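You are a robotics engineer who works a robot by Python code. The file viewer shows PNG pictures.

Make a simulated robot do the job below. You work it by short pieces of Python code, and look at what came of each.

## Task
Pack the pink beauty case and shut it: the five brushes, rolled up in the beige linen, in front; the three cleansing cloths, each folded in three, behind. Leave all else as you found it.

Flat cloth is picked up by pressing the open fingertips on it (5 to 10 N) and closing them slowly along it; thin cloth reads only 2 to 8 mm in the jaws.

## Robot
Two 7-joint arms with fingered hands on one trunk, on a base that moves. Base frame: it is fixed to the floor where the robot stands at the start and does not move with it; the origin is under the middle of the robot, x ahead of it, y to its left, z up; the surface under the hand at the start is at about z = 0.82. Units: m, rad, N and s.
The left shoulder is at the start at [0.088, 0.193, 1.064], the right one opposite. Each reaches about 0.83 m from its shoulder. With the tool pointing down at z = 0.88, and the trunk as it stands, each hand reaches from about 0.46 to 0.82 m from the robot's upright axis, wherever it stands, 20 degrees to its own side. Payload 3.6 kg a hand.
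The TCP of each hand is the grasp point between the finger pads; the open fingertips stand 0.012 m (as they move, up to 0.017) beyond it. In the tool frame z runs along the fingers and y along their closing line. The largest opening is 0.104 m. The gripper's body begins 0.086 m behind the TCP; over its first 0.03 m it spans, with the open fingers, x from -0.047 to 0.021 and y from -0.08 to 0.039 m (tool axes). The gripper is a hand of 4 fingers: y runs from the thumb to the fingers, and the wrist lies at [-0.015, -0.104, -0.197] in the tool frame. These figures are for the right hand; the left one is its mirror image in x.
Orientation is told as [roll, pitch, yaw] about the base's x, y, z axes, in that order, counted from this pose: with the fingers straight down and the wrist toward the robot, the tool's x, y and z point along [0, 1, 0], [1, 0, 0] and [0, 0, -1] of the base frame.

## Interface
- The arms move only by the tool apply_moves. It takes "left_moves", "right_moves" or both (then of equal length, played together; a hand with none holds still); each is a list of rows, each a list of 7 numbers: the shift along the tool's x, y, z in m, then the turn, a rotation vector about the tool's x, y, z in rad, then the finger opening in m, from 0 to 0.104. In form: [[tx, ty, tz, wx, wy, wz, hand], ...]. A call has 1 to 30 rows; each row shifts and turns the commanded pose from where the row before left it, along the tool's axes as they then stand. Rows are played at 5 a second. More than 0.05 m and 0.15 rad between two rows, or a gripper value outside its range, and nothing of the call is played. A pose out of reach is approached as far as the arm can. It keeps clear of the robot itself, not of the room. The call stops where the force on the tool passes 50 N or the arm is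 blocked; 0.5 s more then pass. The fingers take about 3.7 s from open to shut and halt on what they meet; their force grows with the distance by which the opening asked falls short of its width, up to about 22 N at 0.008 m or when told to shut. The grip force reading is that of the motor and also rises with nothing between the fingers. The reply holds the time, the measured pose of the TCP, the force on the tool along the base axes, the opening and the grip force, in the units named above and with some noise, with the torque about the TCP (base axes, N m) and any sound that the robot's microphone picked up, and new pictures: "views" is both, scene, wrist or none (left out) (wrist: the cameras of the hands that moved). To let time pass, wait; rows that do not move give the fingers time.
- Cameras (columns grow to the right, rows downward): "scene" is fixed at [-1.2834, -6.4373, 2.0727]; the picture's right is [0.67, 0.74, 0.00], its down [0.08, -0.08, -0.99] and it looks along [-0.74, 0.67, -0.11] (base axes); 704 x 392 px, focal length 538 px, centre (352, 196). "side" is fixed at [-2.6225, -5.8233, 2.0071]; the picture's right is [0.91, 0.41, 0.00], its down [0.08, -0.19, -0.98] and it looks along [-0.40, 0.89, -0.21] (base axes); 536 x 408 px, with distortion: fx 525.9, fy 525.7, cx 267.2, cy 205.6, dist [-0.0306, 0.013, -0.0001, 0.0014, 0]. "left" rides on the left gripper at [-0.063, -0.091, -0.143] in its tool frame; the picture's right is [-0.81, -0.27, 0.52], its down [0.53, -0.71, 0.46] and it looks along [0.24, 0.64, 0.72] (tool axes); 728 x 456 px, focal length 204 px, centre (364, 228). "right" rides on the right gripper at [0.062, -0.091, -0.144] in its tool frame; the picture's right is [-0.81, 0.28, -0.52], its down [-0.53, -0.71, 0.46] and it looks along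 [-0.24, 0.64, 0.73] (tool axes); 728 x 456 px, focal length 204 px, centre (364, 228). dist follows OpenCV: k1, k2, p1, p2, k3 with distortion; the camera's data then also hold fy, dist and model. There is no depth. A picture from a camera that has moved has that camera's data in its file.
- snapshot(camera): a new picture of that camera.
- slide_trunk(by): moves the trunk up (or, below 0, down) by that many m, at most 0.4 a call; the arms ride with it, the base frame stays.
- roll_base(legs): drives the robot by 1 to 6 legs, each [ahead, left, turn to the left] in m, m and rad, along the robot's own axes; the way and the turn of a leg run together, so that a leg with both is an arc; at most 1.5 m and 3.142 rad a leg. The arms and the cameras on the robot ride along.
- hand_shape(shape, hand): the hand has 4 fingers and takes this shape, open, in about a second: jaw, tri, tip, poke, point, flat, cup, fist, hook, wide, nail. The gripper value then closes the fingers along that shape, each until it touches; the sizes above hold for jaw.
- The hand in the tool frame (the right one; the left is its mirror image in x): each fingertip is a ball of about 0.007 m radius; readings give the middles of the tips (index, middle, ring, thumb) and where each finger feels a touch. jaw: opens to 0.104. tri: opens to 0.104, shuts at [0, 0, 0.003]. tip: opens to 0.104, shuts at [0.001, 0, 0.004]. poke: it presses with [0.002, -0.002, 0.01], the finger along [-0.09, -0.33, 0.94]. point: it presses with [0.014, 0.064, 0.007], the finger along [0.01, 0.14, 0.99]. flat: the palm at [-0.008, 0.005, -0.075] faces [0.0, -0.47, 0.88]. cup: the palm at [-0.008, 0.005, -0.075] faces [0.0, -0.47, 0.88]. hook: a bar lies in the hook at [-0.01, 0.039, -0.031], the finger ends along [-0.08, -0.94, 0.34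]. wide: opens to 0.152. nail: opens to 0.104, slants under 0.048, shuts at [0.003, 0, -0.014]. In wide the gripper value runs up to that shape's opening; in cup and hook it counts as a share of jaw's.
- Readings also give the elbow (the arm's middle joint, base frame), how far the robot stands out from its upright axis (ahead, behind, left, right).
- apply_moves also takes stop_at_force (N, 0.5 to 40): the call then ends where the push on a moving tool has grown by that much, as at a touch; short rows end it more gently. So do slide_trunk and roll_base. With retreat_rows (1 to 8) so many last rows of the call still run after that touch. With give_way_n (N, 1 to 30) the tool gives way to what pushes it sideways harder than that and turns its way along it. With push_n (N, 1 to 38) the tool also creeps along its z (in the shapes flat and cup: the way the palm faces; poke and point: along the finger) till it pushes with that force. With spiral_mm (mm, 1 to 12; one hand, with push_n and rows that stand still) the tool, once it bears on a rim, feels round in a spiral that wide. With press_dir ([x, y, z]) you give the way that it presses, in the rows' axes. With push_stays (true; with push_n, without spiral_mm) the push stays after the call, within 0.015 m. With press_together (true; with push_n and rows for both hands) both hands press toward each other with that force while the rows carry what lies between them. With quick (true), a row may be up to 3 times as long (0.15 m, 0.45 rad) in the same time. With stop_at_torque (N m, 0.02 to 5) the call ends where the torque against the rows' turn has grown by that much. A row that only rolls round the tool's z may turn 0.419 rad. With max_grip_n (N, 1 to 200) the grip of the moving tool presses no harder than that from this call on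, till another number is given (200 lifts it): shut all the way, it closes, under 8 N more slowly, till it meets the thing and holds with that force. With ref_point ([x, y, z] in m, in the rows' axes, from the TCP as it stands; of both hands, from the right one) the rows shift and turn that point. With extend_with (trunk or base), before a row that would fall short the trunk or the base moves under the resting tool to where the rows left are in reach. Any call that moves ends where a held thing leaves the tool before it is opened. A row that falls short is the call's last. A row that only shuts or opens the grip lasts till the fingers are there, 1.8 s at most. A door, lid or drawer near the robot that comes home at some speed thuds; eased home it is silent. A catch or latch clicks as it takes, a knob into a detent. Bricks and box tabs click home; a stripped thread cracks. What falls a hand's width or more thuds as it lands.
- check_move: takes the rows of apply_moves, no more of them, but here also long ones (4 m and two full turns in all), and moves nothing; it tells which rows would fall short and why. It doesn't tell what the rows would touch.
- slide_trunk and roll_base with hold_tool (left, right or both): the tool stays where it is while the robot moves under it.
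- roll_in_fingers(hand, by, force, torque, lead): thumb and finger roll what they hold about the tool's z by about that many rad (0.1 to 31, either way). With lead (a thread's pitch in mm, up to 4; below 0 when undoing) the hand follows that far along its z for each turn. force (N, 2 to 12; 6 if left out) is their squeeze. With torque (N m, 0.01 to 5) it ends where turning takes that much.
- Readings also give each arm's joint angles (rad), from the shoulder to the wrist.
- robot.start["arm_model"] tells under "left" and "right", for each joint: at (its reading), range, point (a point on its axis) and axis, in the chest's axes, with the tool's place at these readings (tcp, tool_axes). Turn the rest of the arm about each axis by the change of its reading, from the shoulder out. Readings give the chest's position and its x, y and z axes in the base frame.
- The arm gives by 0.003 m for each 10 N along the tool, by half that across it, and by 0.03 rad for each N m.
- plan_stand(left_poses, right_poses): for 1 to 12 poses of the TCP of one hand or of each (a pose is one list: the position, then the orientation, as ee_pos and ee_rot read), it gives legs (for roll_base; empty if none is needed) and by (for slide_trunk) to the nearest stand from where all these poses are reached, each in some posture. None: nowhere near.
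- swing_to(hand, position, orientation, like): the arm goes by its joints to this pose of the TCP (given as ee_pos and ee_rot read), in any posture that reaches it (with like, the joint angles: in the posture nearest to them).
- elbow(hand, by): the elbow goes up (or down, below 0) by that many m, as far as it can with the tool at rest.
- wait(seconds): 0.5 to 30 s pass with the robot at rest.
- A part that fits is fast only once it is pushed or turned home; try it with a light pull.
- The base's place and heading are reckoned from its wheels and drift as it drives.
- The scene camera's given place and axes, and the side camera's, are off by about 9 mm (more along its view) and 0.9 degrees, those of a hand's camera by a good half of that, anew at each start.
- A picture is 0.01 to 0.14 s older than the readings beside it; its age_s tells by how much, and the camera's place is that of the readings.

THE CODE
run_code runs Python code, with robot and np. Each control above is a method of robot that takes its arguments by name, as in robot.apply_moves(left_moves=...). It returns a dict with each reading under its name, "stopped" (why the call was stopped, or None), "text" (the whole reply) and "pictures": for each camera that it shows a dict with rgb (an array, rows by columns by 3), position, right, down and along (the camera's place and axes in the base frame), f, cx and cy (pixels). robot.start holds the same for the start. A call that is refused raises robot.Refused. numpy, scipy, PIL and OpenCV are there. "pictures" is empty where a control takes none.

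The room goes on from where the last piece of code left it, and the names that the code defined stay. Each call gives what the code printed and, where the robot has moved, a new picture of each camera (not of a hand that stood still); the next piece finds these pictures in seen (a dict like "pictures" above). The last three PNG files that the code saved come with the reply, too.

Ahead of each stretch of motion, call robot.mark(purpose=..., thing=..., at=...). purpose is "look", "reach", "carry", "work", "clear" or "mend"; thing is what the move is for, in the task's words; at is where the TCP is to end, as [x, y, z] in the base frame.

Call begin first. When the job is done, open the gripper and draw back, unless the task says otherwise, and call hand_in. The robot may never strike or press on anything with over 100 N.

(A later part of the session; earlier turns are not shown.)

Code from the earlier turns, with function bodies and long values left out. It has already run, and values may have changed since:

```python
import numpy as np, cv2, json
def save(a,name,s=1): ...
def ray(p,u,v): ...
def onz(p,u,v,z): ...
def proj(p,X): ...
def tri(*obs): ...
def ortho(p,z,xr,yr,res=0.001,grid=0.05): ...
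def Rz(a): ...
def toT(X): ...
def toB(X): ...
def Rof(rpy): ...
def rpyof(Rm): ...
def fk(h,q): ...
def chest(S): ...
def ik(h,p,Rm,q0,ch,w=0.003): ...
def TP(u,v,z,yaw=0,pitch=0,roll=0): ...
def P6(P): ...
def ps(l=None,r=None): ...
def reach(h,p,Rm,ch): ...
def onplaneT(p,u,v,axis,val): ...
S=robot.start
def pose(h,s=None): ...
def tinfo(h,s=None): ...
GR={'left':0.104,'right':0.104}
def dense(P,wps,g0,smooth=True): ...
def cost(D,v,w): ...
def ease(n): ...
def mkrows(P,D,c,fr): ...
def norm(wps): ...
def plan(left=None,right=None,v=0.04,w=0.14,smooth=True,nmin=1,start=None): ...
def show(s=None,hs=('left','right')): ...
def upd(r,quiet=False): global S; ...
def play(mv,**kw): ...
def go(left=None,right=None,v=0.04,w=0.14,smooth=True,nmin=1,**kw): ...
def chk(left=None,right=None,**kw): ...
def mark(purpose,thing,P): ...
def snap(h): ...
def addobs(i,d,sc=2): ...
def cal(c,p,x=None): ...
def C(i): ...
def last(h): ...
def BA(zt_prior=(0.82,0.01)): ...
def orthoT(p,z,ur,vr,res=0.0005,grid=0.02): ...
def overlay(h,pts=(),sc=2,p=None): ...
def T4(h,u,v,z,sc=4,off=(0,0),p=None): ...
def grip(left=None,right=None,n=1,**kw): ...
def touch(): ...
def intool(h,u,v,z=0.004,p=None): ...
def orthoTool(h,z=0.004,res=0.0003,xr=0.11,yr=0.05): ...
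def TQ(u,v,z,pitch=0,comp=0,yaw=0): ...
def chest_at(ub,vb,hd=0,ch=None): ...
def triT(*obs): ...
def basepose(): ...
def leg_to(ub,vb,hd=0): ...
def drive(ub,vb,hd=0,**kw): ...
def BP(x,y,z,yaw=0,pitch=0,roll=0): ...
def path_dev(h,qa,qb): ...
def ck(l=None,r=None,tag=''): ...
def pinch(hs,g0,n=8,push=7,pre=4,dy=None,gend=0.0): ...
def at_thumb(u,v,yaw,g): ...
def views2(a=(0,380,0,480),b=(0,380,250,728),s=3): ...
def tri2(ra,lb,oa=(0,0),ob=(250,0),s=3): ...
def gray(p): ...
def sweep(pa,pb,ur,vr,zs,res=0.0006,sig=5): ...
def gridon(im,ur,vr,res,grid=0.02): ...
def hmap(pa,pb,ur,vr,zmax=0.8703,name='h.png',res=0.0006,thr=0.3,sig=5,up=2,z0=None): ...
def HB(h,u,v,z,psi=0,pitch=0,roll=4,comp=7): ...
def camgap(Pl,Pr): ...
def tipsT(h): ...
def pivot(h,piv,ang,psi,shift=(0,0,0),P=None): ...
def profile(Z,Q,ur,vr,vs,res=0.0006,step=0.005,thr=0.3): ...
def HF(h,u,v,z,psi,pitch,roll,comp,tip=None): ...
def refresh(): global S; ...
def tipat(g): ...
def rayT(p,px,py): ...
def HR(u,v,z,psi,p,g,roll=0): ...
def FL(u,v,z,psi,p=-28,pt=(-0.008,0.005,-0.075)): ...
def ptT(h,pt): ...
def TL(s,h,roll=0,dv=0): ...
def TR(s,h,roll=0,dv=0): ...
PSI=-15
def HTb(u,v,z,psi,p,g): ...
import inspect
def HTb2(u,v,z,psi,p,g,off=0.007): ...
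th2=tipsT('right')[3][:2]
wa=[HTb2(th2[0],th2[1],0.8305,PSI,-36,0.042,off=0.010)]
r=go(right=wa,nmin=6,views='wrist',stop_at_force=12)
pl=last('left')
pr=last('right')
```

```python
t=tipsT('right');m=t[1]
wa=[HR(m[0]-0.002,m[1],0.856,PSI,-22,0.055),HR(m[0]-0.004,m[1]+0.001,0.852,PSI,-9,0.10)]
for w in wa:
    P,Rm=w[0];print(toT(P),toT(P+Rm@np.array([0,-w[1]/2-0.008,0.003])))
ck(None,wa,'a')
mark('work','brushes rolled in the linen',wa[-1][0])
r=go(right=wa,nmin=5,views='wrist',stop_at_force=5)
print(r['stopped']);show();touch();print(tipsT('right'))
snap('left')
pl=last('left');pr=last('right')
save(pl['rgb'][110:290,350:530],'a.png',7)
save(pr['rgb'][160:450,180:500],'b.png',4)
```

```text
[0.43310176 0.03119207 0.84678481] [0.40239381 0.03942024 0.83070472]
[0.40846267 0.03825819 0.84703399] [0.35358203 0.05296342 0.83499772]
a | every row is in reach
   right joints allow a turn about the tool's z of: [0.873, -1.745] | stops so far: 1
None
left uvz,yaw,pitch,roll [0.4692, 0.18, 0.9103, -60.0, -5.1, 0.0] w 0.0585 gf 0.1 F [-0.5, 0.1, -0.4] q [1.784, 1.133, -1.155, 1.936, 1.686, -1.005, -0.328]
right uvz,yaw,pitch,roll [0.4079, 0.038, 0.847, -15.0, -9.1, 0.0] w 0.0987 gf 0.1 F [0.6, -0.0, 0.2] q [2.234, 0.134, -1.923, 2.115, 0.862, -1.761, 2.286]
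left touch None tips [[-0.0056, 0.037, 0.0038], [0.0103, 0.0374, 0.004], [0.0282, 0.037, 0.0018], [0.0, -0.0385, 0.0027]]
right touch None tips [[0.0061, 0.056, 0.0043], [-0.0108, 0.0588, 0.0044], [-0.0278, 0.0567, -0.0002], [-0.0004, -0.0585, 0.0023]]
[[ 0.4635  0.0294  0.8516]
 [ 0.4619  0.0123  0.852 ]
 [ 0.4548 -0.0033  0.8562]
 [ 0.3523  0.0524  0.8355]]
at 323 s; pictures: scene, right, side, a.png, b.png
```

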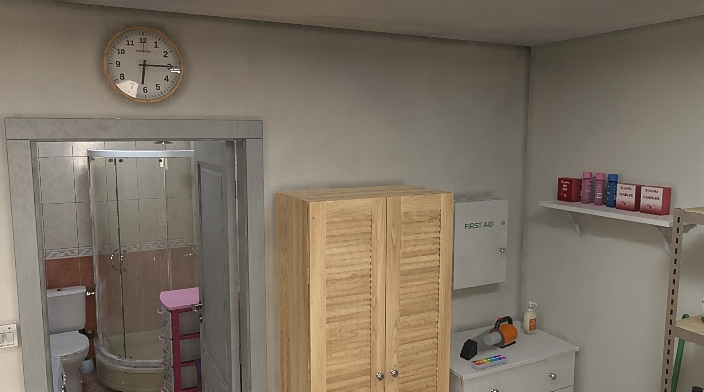

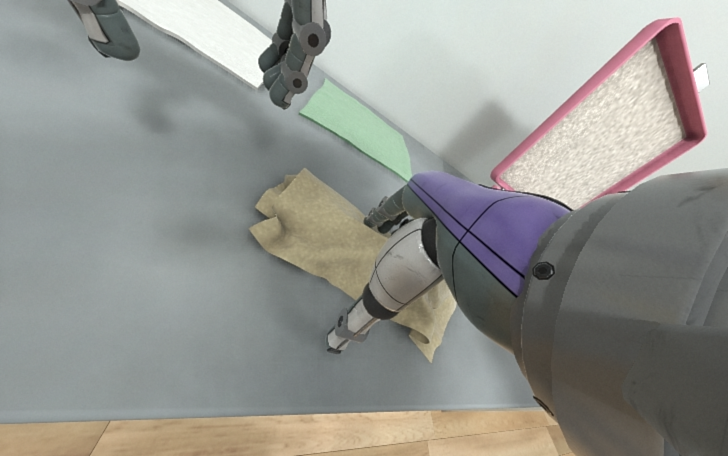

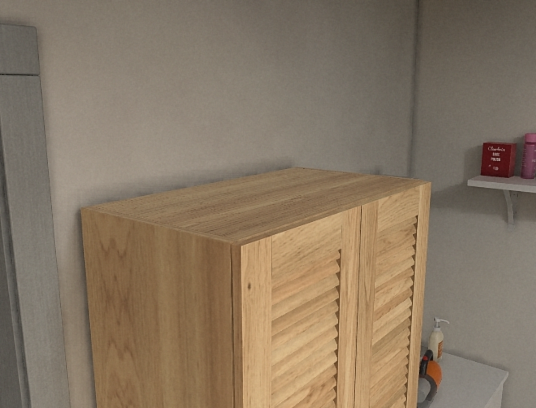

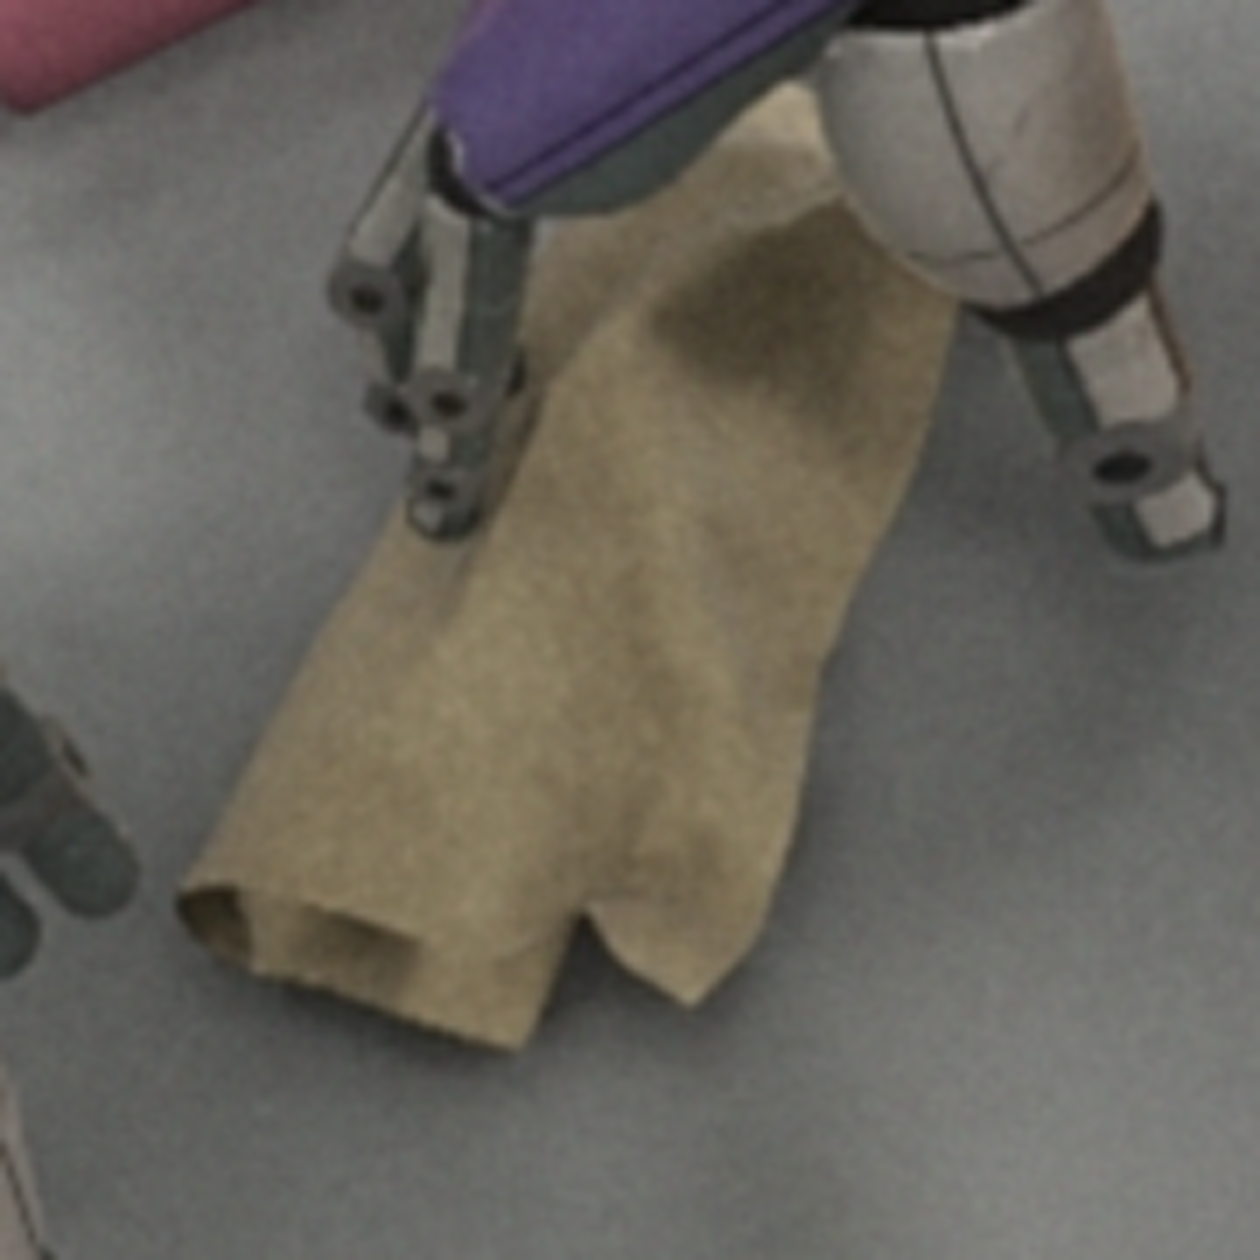

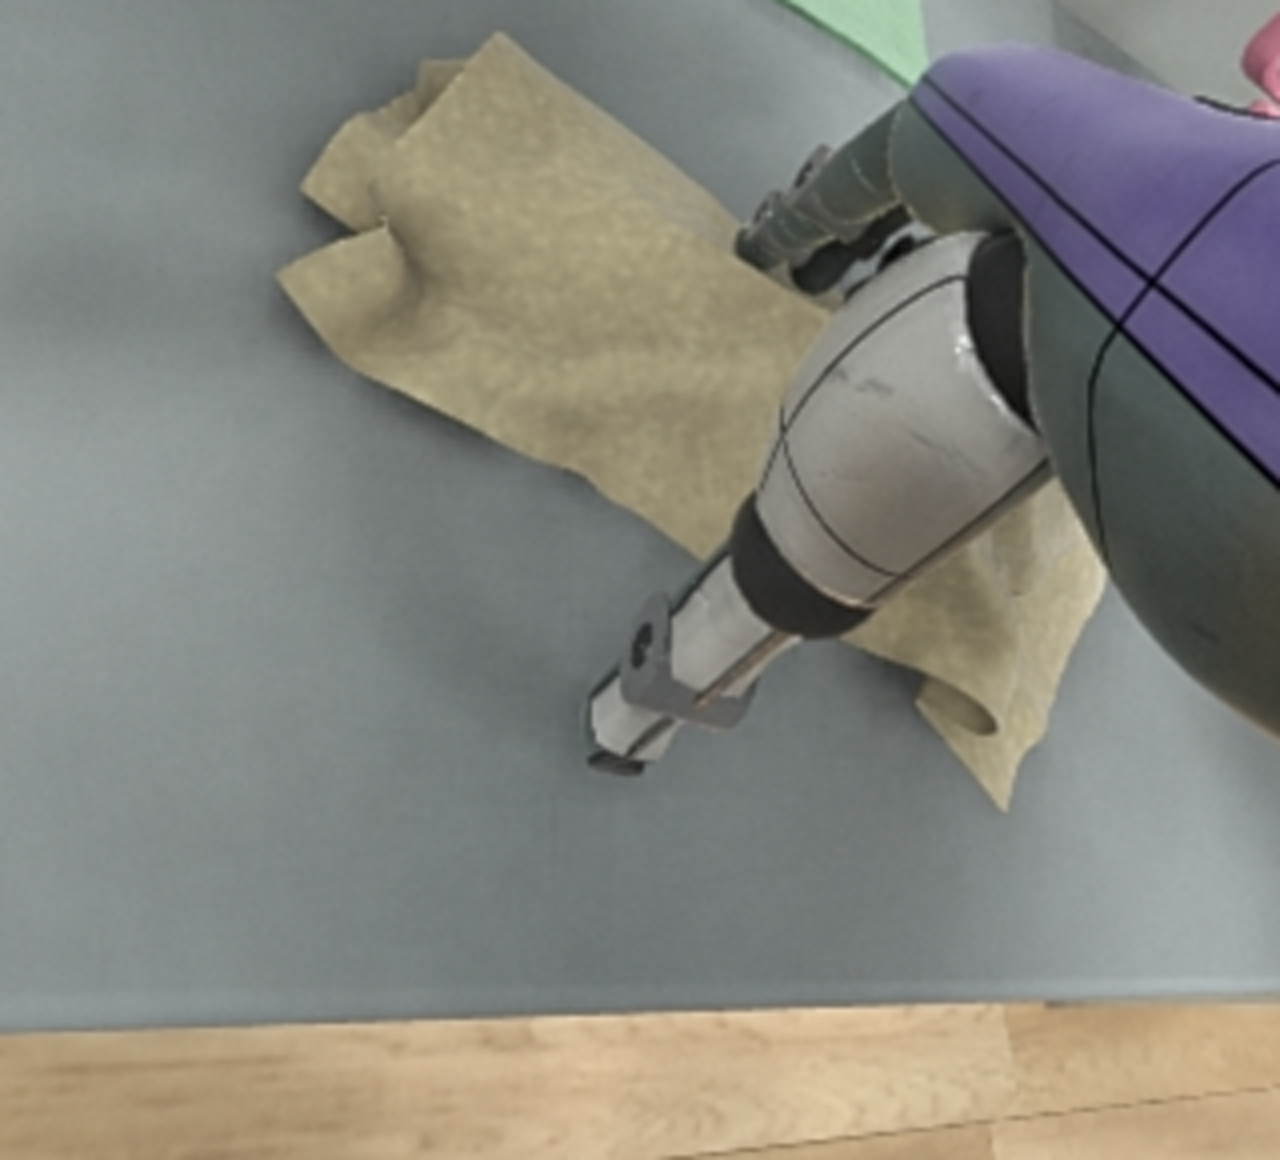

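```python
save(orthoT(pl,0.825,(0.32,0.58),(-0.15,0.19),0.0003),'a.png',1)
save(orthoT(pr,0.825,(0.32,0.58),(-0.15,0.19),0.0003),'b.png',1)
```

```text
at 323 s; pictures: a.png, b.png
```

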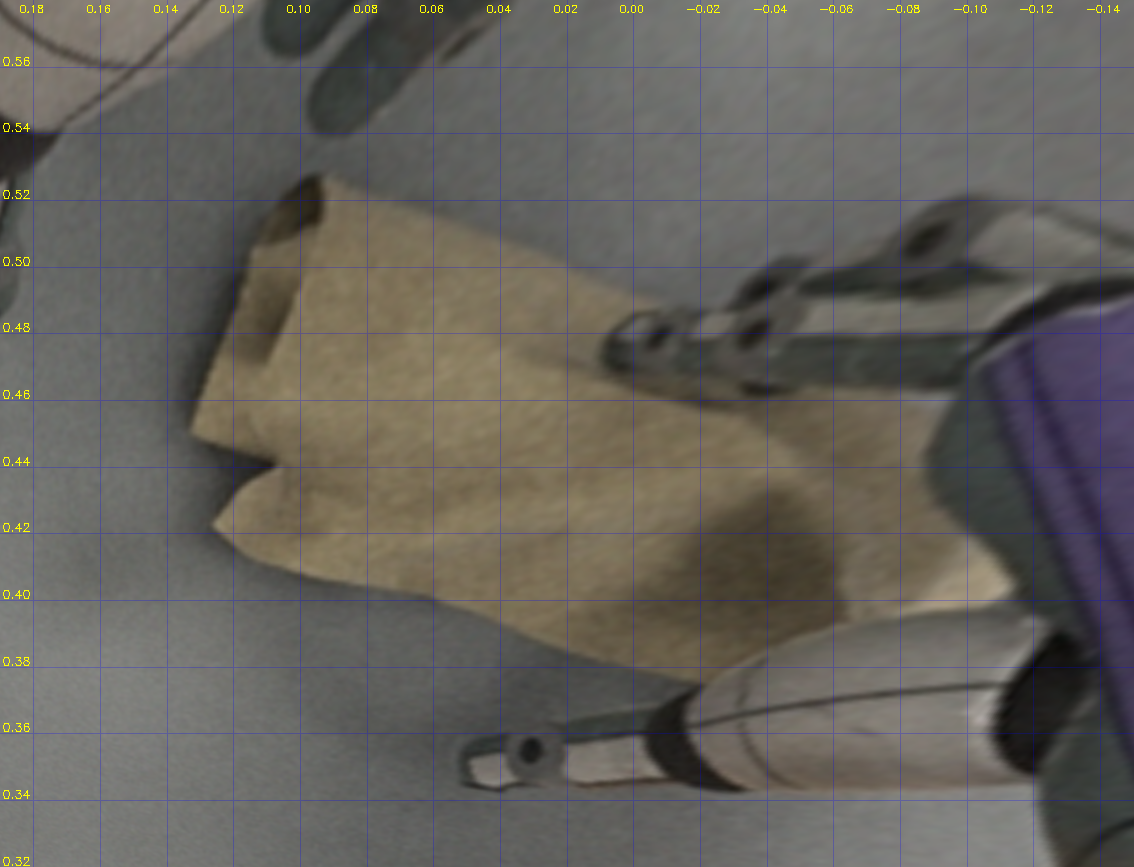

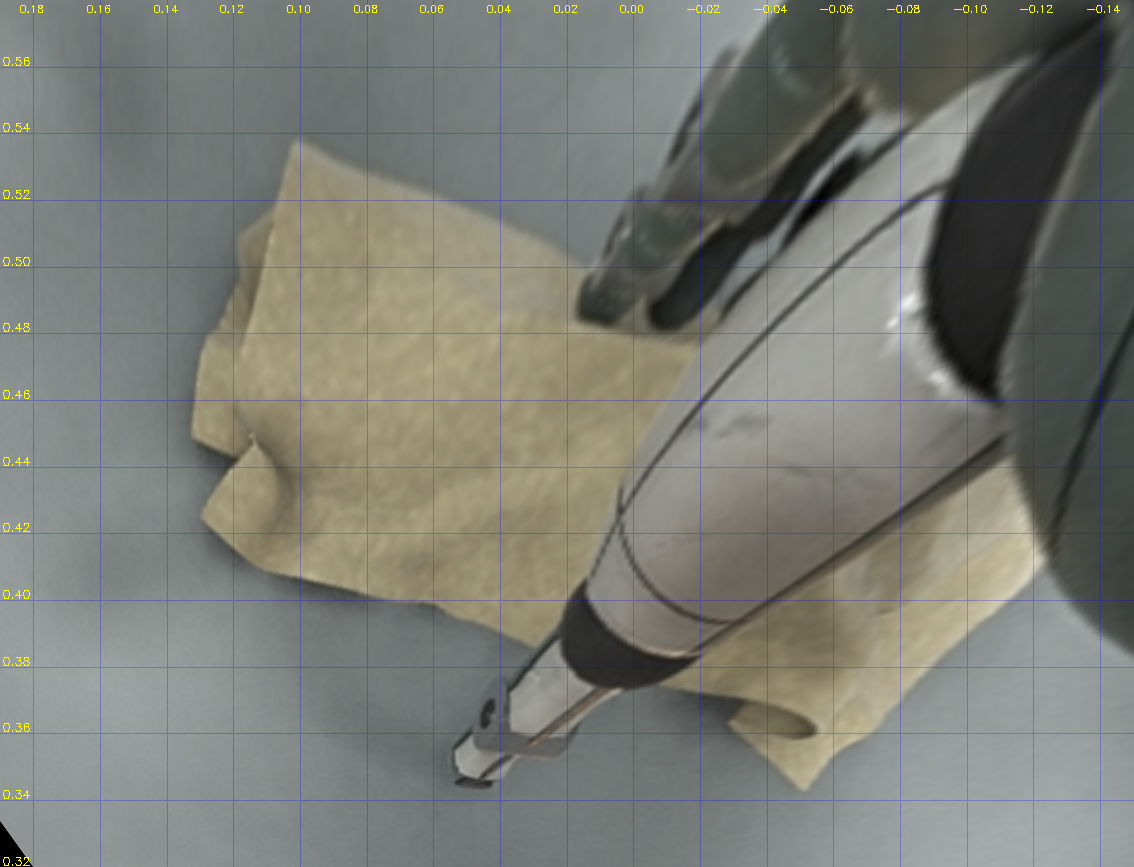

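```python
print(basepose())
L=[(TP(0.487,0.115,0.905,-100,0),0.05)]
Rr=[(TP(0.42,0.02,0.885,-5,-5),0.09),(TP(0.455,-0.05,0.92,75,0),0.05)]
ck(L,Rr,'hover')
print(camgap(L[-1][0],Rr[-1][0]))
```

```text
(np.float64(-0.03872890549400177), np.float64(0.007261671931220735), np.float64(-0.026085791453734932))
hover | every row is in reach
0.3448041266024638
at 323 s; pictures: scene, side
```

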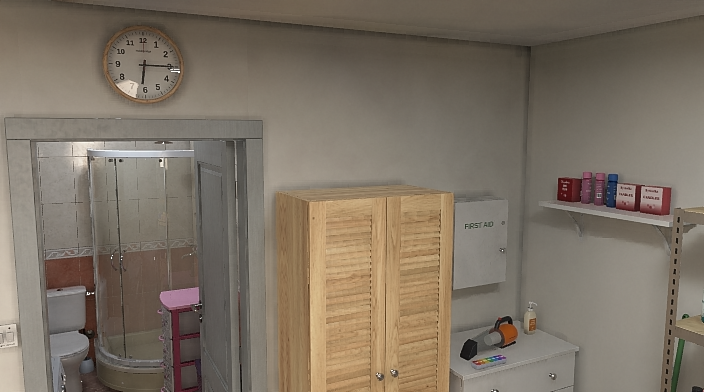

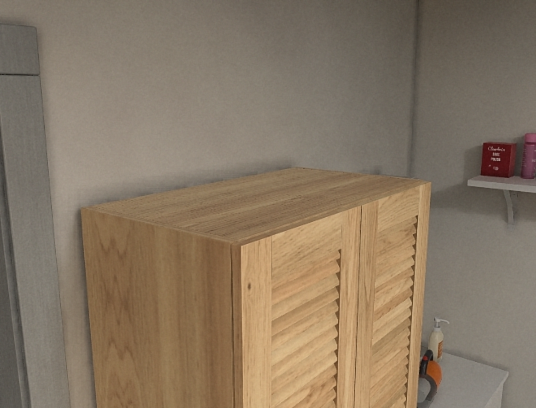

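```python
mark('reach','beige linen',TP(0.385,-0.05,0.92))
r=go(L,Rr,v=0.04,w=0.14)
print(r['stopped'])
r=drive(-0.109,0.007,0);print(r['stopped'])
show();snap('left');snap('right')
pl=last('left');pr=last('right')
save(orthoT(pl,0.825,(0.30,0.56),(-0.18,0.18),0.0003),'a.png',1)
save(orthoT(pr,0.825,(0.30,0.56),(-0.18,0.18),0.0003),'b.png',1)
```

```text
left joints allow a turn about the tool's z of: [2.094, -3.665] | right joints allow a turn about the tool's z of: [3.491, -2.793] | stops so far: 1
None
   stops so far: 1
base [-0.1062  0.0078 -0.3126]
None
left uvz,yaw,pitch,roll [0.4175, 0.1148, 0.9057, -100.1, -0.1, 0.2] w 0.0507 gf 0.0 F [-0.8, 0.6, -0.1] q [1.868, 0.719, -1.162, 1.515, 1.892, -1.422, -0.993]
right uvz,yaw,pitch,roll [0.3855, -0.0496, 0.9207, 74.8, -0.2, -0.2] w 0.0499 gf 0.1 F [0.3, 0.2, 0.4] q [2.389, 0.789, -1.854, 1.881, 1.922, -0.799, -0.356]
at 328 s; pictures: scene, right, left, side, a.png, b.png
```

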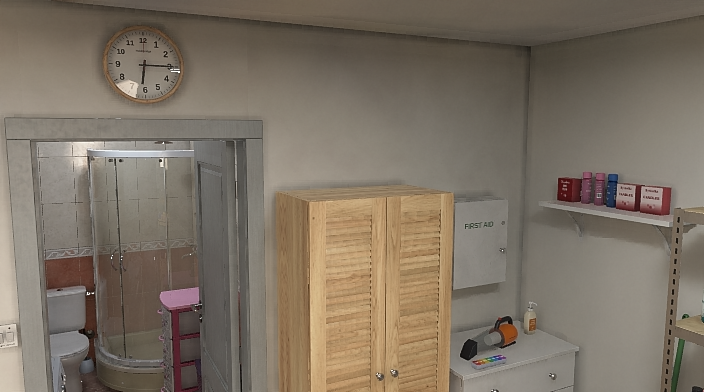

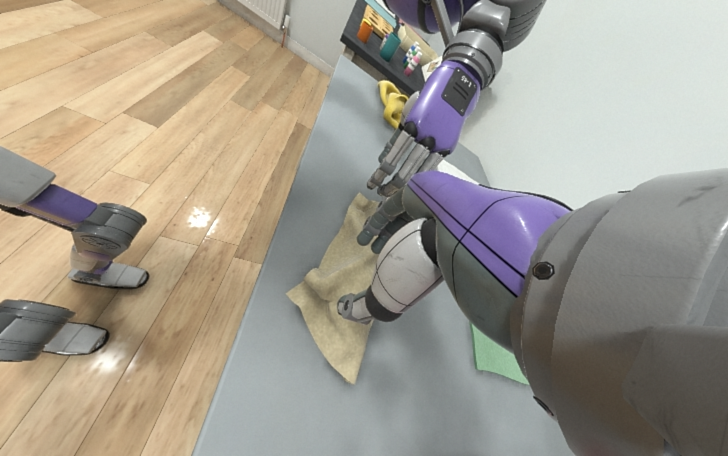

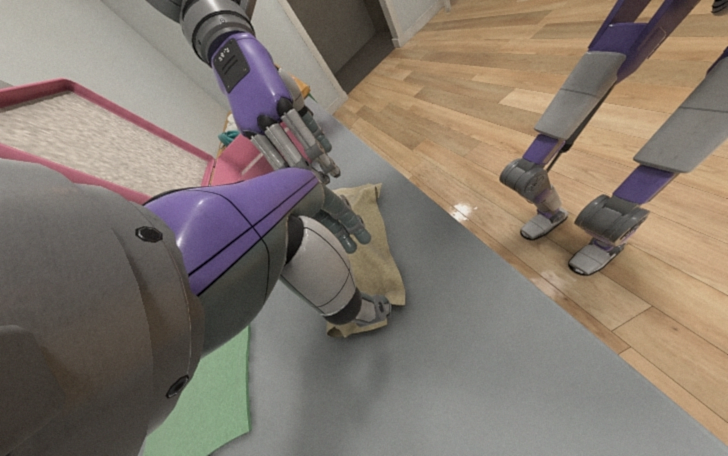

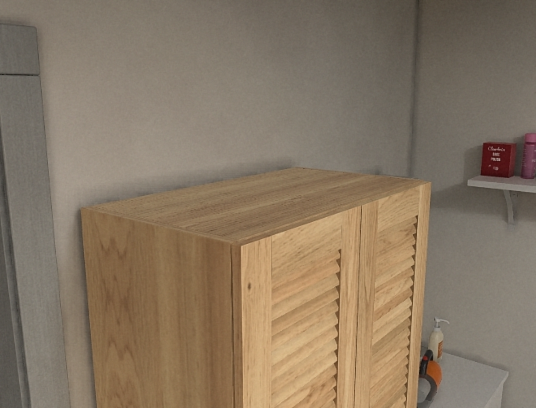

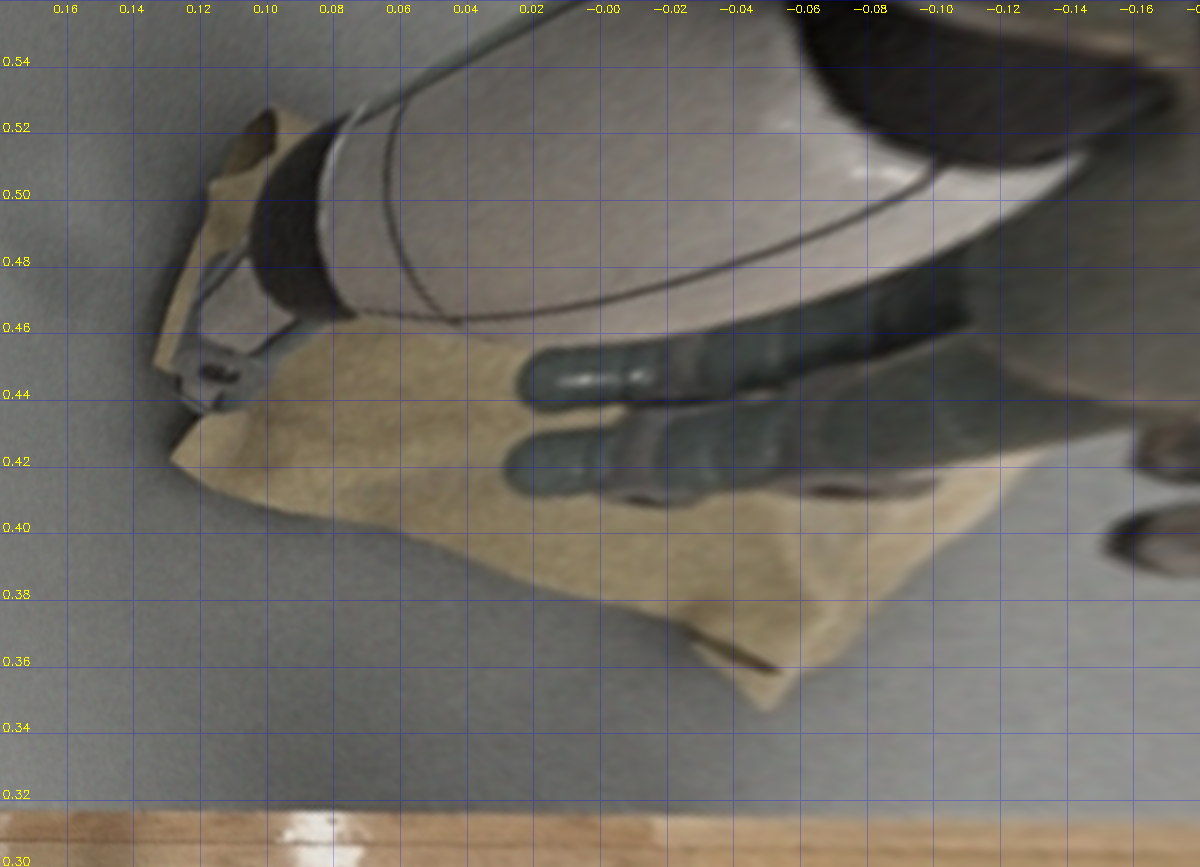

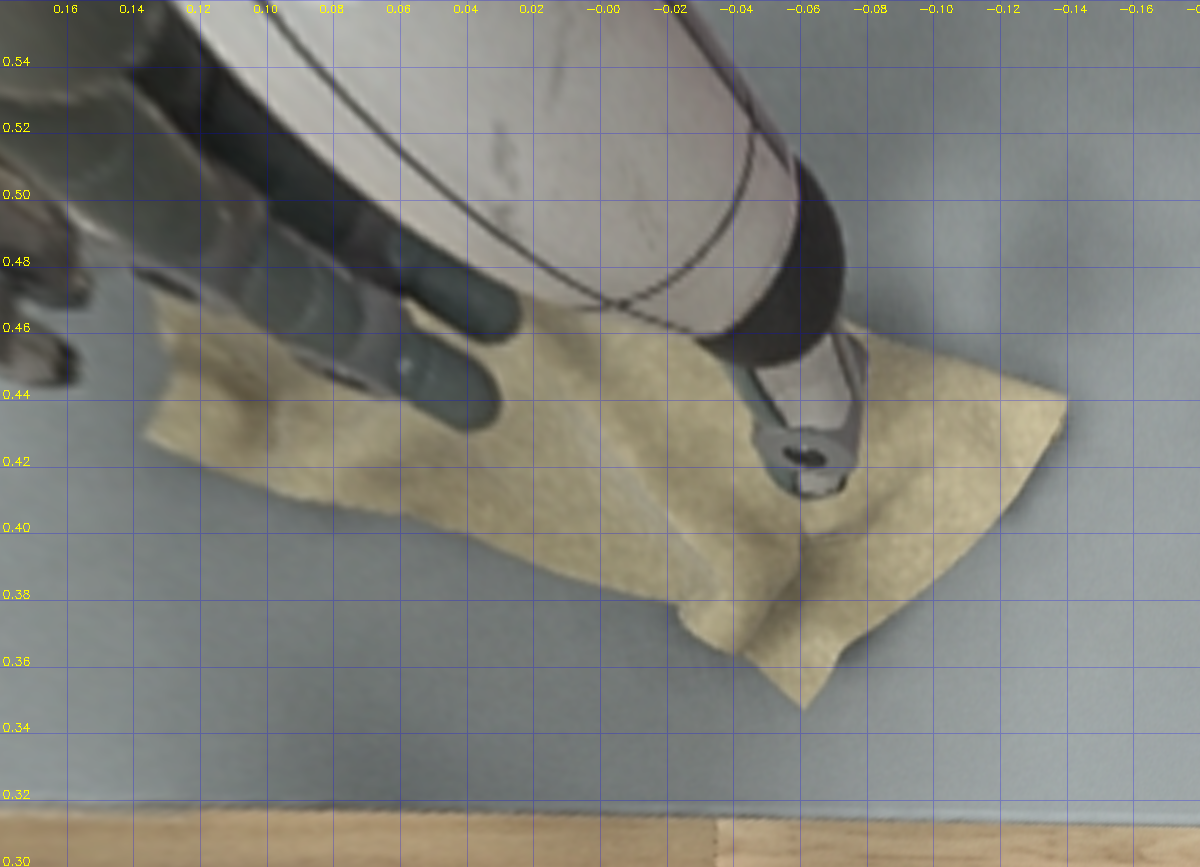

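```python
save(pl['rgb'][160:350,290:440],'a.png',6)
save(pr['rgb'][180:400,260:400],'b.png',6)
print(toT(pl['position']),toT(pr['position']))
print(S['text'][-1500:])
```

```text
[0.37248012 0.21186753 1.04824552] [ 0.30667989 -0.12462359  1.06687843]
time_s: 327.6
left_ee_pos: [0.433, 0.0021, 0.9057]
left_ee_rot: [0.003, -0.002, -2.011]
left_wrist_force: [-0.6, 0.8, -0.1]
left_moment: [-0.1, -0.06, 0.04]
left_gripper_width: 0.0507
left_grasp_force: 0.0
left_shape: jaw
left_fingertips: [[-0.0059, 0.0335, 0.0036], [0.0114, 0.0316, 0.0038], [0.0266, 0.0333, 0.0016], [-0.0004, -0.0327, 0.0031]]
left_joint angles: [1.868, 0.719, -1.162, 1.515, 1.892, -1.422, -0.993]
left_elbow: [0.315, 0.313, 1.048]
right_ee_pos: [0.3593, -0.1483, 0.9207]
right_ee_rot: [-0.003, -0.003, 1.042]
right_wrist_force: [0.3, 0.1, 0.4]
right_moment: [-0.03, 0.05, 0.02]
right_gripper_width: 0.0499
right_grasp_force: 0.1
right_shape: jaw
right_fingertips: [[0.0066, 0.0319, 0.0038], [-0.011, 0.0316, 0.0032], [-0.0273, 0.0332, -0.0004], [-0.0003, -0.0329, 0.0026]]
right_joint angles: [2.389, 0.789, -1.854, 1.881, 1.922, -0.799, -0.356]
right_elbow: [0.0969, -0.428, 1.156]
trunk travel left (down, up): [-0.336, 0.2]
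robot x, y, heading: [-0.1005, 0.0352, -0.269]
stands out: [0.61, 0.28, 0.45, 0.46]
chest position: [-0.0405, 0.019, 1.1148]
chest axes: [[0.8141, -0.2246, -0.5355], [0.2659, 0.964, 0.0], [0.5162, -0.1424, 0.8446]]
stops so far: 1
at 328 s; pictures: a.png, b.png
```

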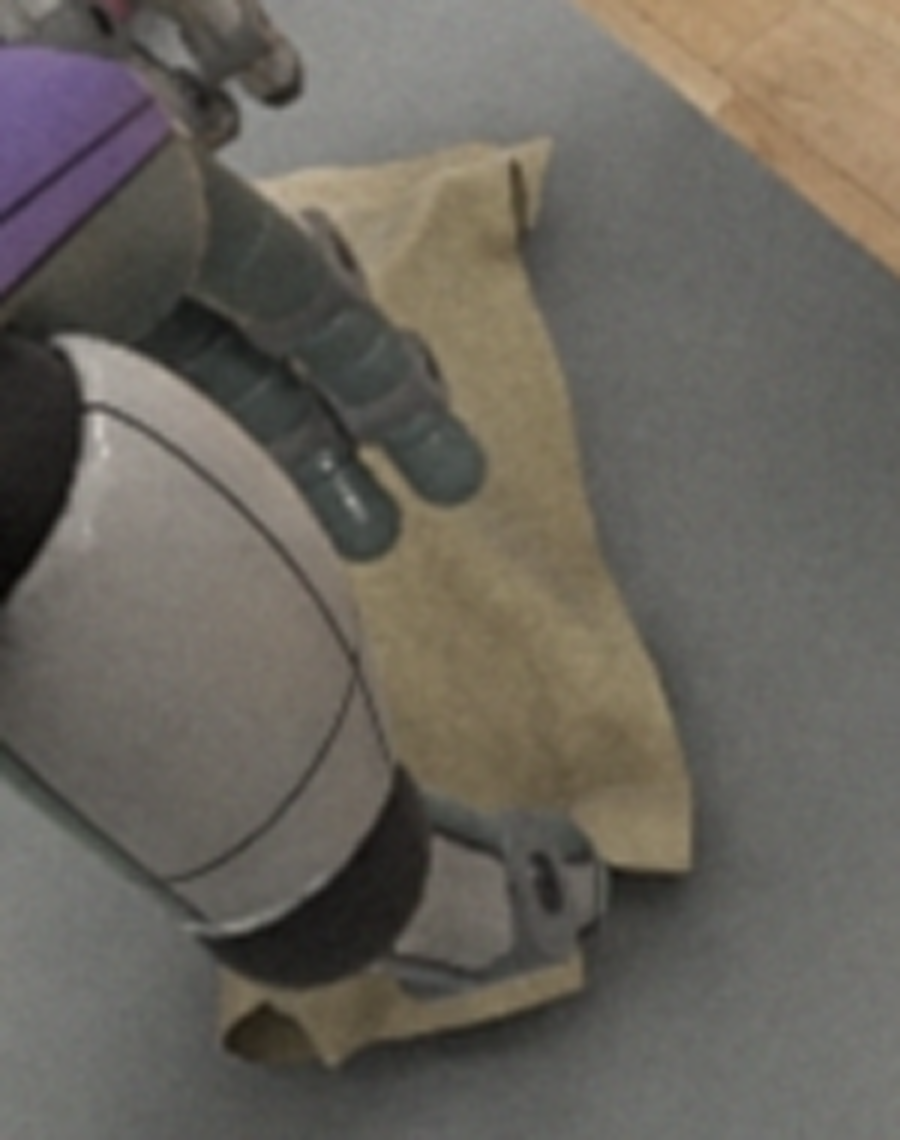

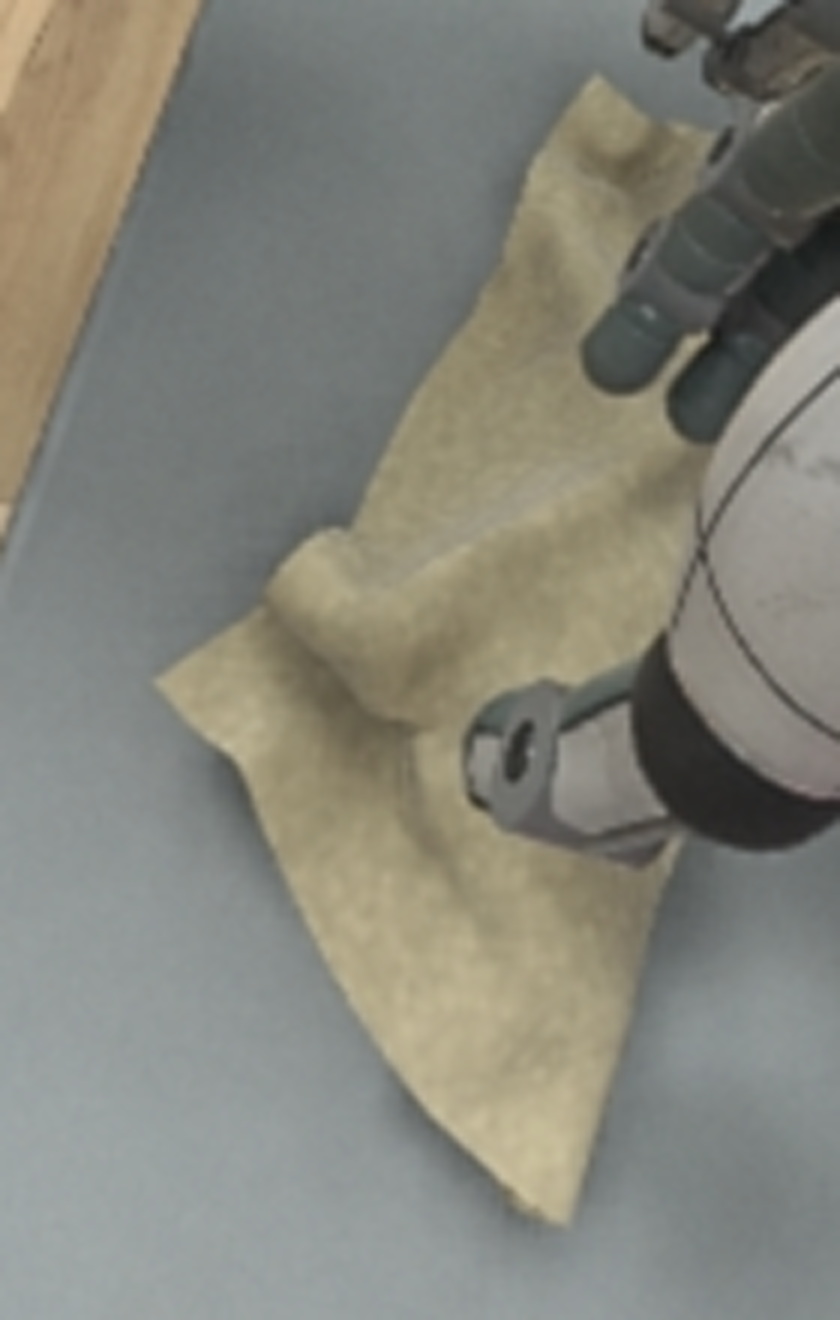

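```python
f=lambda a,b:tri2(a,b,oa=(260,180),ob=(290,160),s=6)
print('corner r',f((155,682),(553,138)))
print('corner l',f((598,73),(691,872)))
for a in [(270,595),(285,562),(310,535),(335,528)]:
    for b in [(512,160),(512,185),(518,220)]:
        print(a,b,f(a,b))
print('edge',f((478,312),(645,650)),f((415,395),(600,555)),f((355,528),(540,310)))
try:
    Z,Q=hmap(pl,pr,(0.33,0.47),(-0.13,0.14),zmax=0.8703,name='a.png',res=0.0006,thr=0.2,sig=7,up=2)
except Exception as e: print(e)
```

```text
corner r (array([ 0.347 , -0.0589,  0.8172]), 0.0017)
corner l (array([0.4237, 0.1309, 0.8307]), 0.0026)
(270, 595) (512, 160) (array([ 0.3608, -0.0435,  0.8342]), 0.0019)
(270, 595) (512, 185) (array([ 0.3636, -0.0418,  0.8286]), 0.0005)
(270, 595) (518, 220) (array([ 0.3671, -0.0389,  0.8199]), 0.0009)
(285, 562) (512, 160) (array([ 0.3611, -0.0382,  0.8387]), 0.002)
(285, 562) (512, 185) (array([ 0.3639, -0.0364,  0.8334]), 0.0006)
(285, 562) (518, 220) (array([ 0.3673, -0.0333,  0.825 ]), 0.0008)
(310, 535) (512, 160) (array([ 0.3625, -0.0334,  0.8432]), 0.0031)
(310, 535) (512, 185) (array([ 0.3653, -0.0315,  0.838 ]), 0.0018)
(310, 535) (518, 220) (array([ 0.3686, -0.0284,  0.8299]), 0.0005)
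(335, 528) (512, 160) (array([ 0.3645, -0.0315,  0.8455]), 0.0051)
(335, 528) (512, 185) (array([ 0.3672, -0.0296,  0.8404]), 0.0038)
(335, 528) (518, 220) (array([ 0.3707, -0.0264,  0.8325]), 0.0026)
edge (array([0.4139, 0.0669, 0.7863]), 0.0021) (array([0.4054, 0.0369, 0.7821]), 0.0026) (array([ 0.3813, -0.0167,  0.8118]), 0.0023)
at 328 s; pictures: a.png
```

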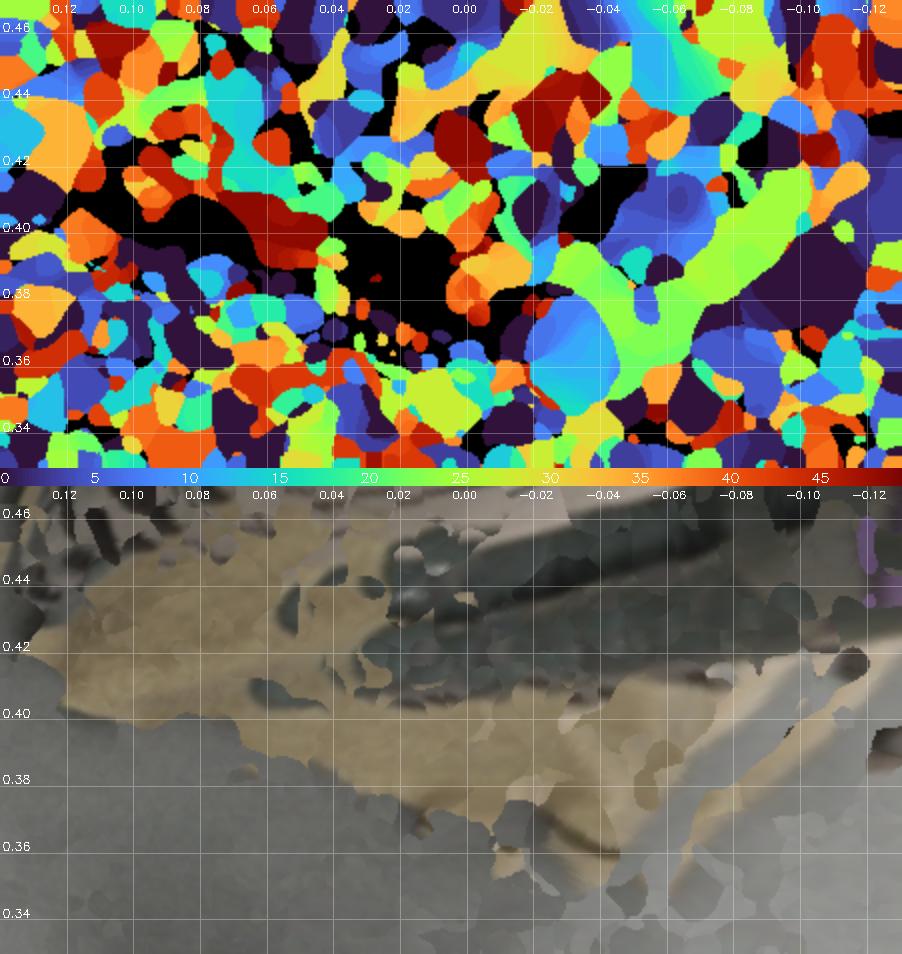

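```python
mark('reach','beige linen',TP(0.417,0.0815,0.834))
r=upd(robot.hand_shape(shape='tri',hand='left'));r=upd(robot.hand_shape(shape='tri',hand='right'))
GR['left']=GR['right']=0.104
show();touch()
Lp=TP(0.4165,0.081,0.838,-100,-1.2);Rp=TP(0.375,-0.041,0.838,68,-1.2)
ck([(TP(0.4165,0.095,0.87,-100,-1.2),0.048),(Lp,0.048)],[(TP(0.377,-0.043,0.875,70,-1.2),0.042),(Rp,0.04)],'down')
```

```text
stops so far: 1
   stops so far: 1
left uvz,yaw,pitch,roll [0.4178, 0.1148, 0.9053, -100.1, -0.1, 0.2] w 0.1026 gf 0.0 F [-0.5, 0.8, -0.2] q [1.868, 0.719, -1.162, 1.515, 1.892, -1.422, -0.991]
right uvz,yaw,pitch,roll [0.3858, -0.0495, 0.9203, 74.8, -0.2, -0.2] w 0.0967 gf 0.1 F [0.2, 0.1, 0.3] q [2.389, 0.789, -1.854, 1.881, 1.922, -0.799, -0.354]
left touch None tips [[-0.0091, 0.0574, 0.0029], [0.0097, 0.0589, 0.0031], [0.025, -0.0084, -0.0557], [-0.0002, -0.0589, 0.0021]]
right touch None tips [[0.0076, 0.0562, 0.0037], [-0.0091, 0.0585, 0.0038], [-0.0251, -0.007, -0.0528], [0.0003, -0.0588, 0.0016]]
down | every row is in reach
at 330 s; pictures: scene, right, left, side
```

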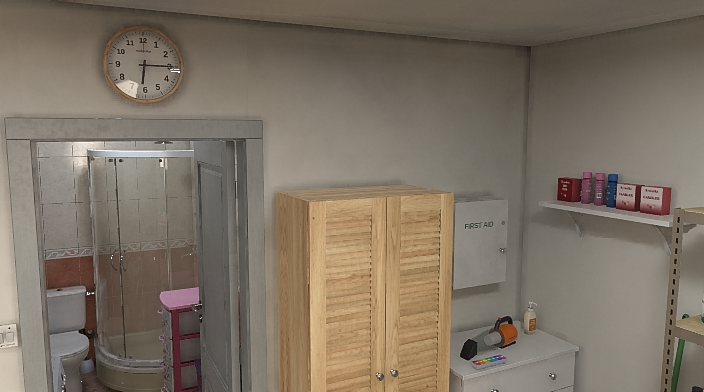

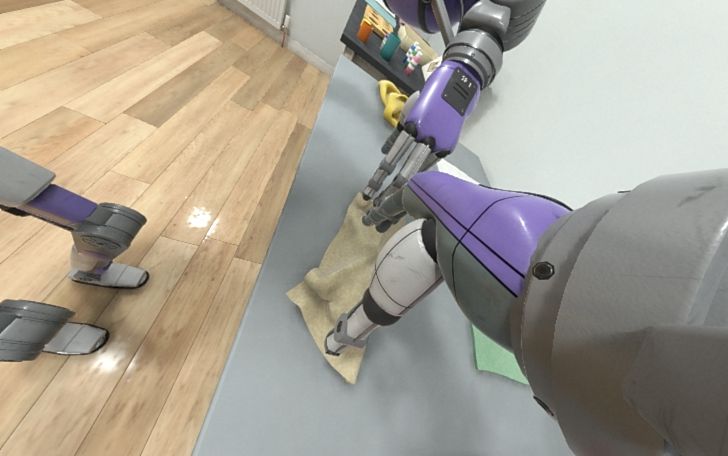

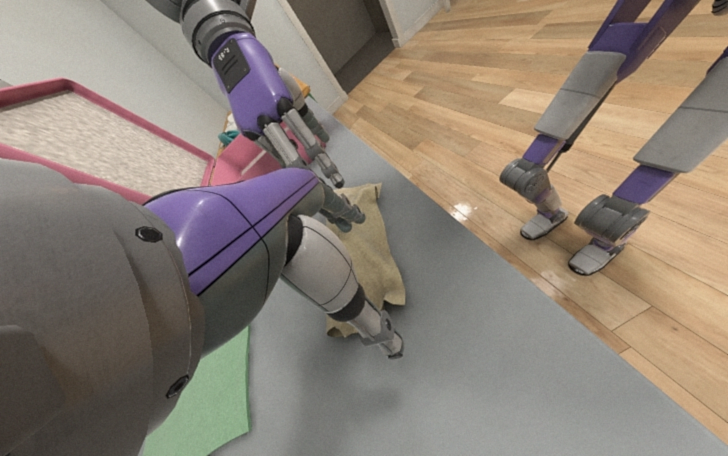

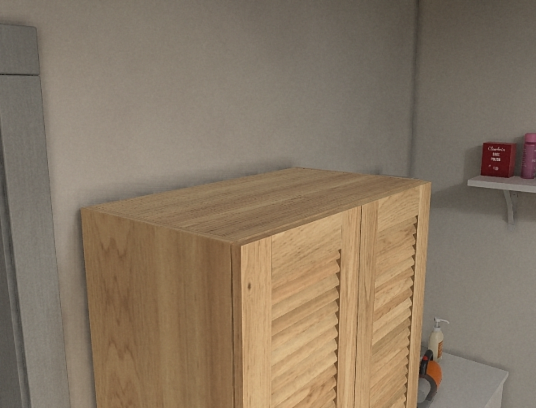

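```python
r=go([(TP(0.4165,0.095,0.87,-100,-1.2),0.052),(Lp,0.048)],[(TP(0.377,-0.043,0.875,70,-1.2),0.046),(Rp,0.042)],nmin=11,views='wrist',max_grip_n=14)
print(r['stopped']);show();print(tipsT('left'),tipsT('right'))
def crop2(la=(160,380,270,470),ra=(160,380,260,460),s=5):
    a=last('left')['rgb'][la[0]:la[1],la[2]:la[3]];b=last('right')['rgb'][ra[0]:ra[1],ra[2]:ra[3]]
    save(a,'a.png',s);save(b,'b.png',s)
crop2()
```

```text
left joints allow a turn about the tool's z of: [2.094, -3.491] | right joints allow a turn about the tool's z of: [0.0, -2.967] | stops so far: 1
None
left uvz,yaw,pitch,roll [0.4161, 0.0808, 0.8379, -100.0, -1.0, -0.2] w 0.0417 gf 5.8 F [-0.8, 0.3, 0.0] q [1.744, 0.644, -1.201, 1.482, 1.81, -1.3, -1.026]
right uvz,yaw,pitch,roll [0.3745, -0.0406, 0.8376, 68.0, -1.2, -0.0] w 0.0573 gf 0.0 F [0.2, -0.1, -0.1] q [2.281, 0.766, -2.002, 1.951, 1.578, -0.562, -0.045]
[[0.4032 0.0571 0.835 ]
 [0.4203 0.0537 0.8362]
 [0.4423 0.0845 0.8947]
 [0.4184 0.1053 0.8354]] [[ 0.3767 -0.0107  0.8341]
 [ 0.3933 -0.0185  0.8343]
 [ 0.3947 -0.0576  0.8923]
 [ 0.3584 -0.0815  0.8334]]
at 335 s; pictures: scene, right, left, side, a.png, b.png
```

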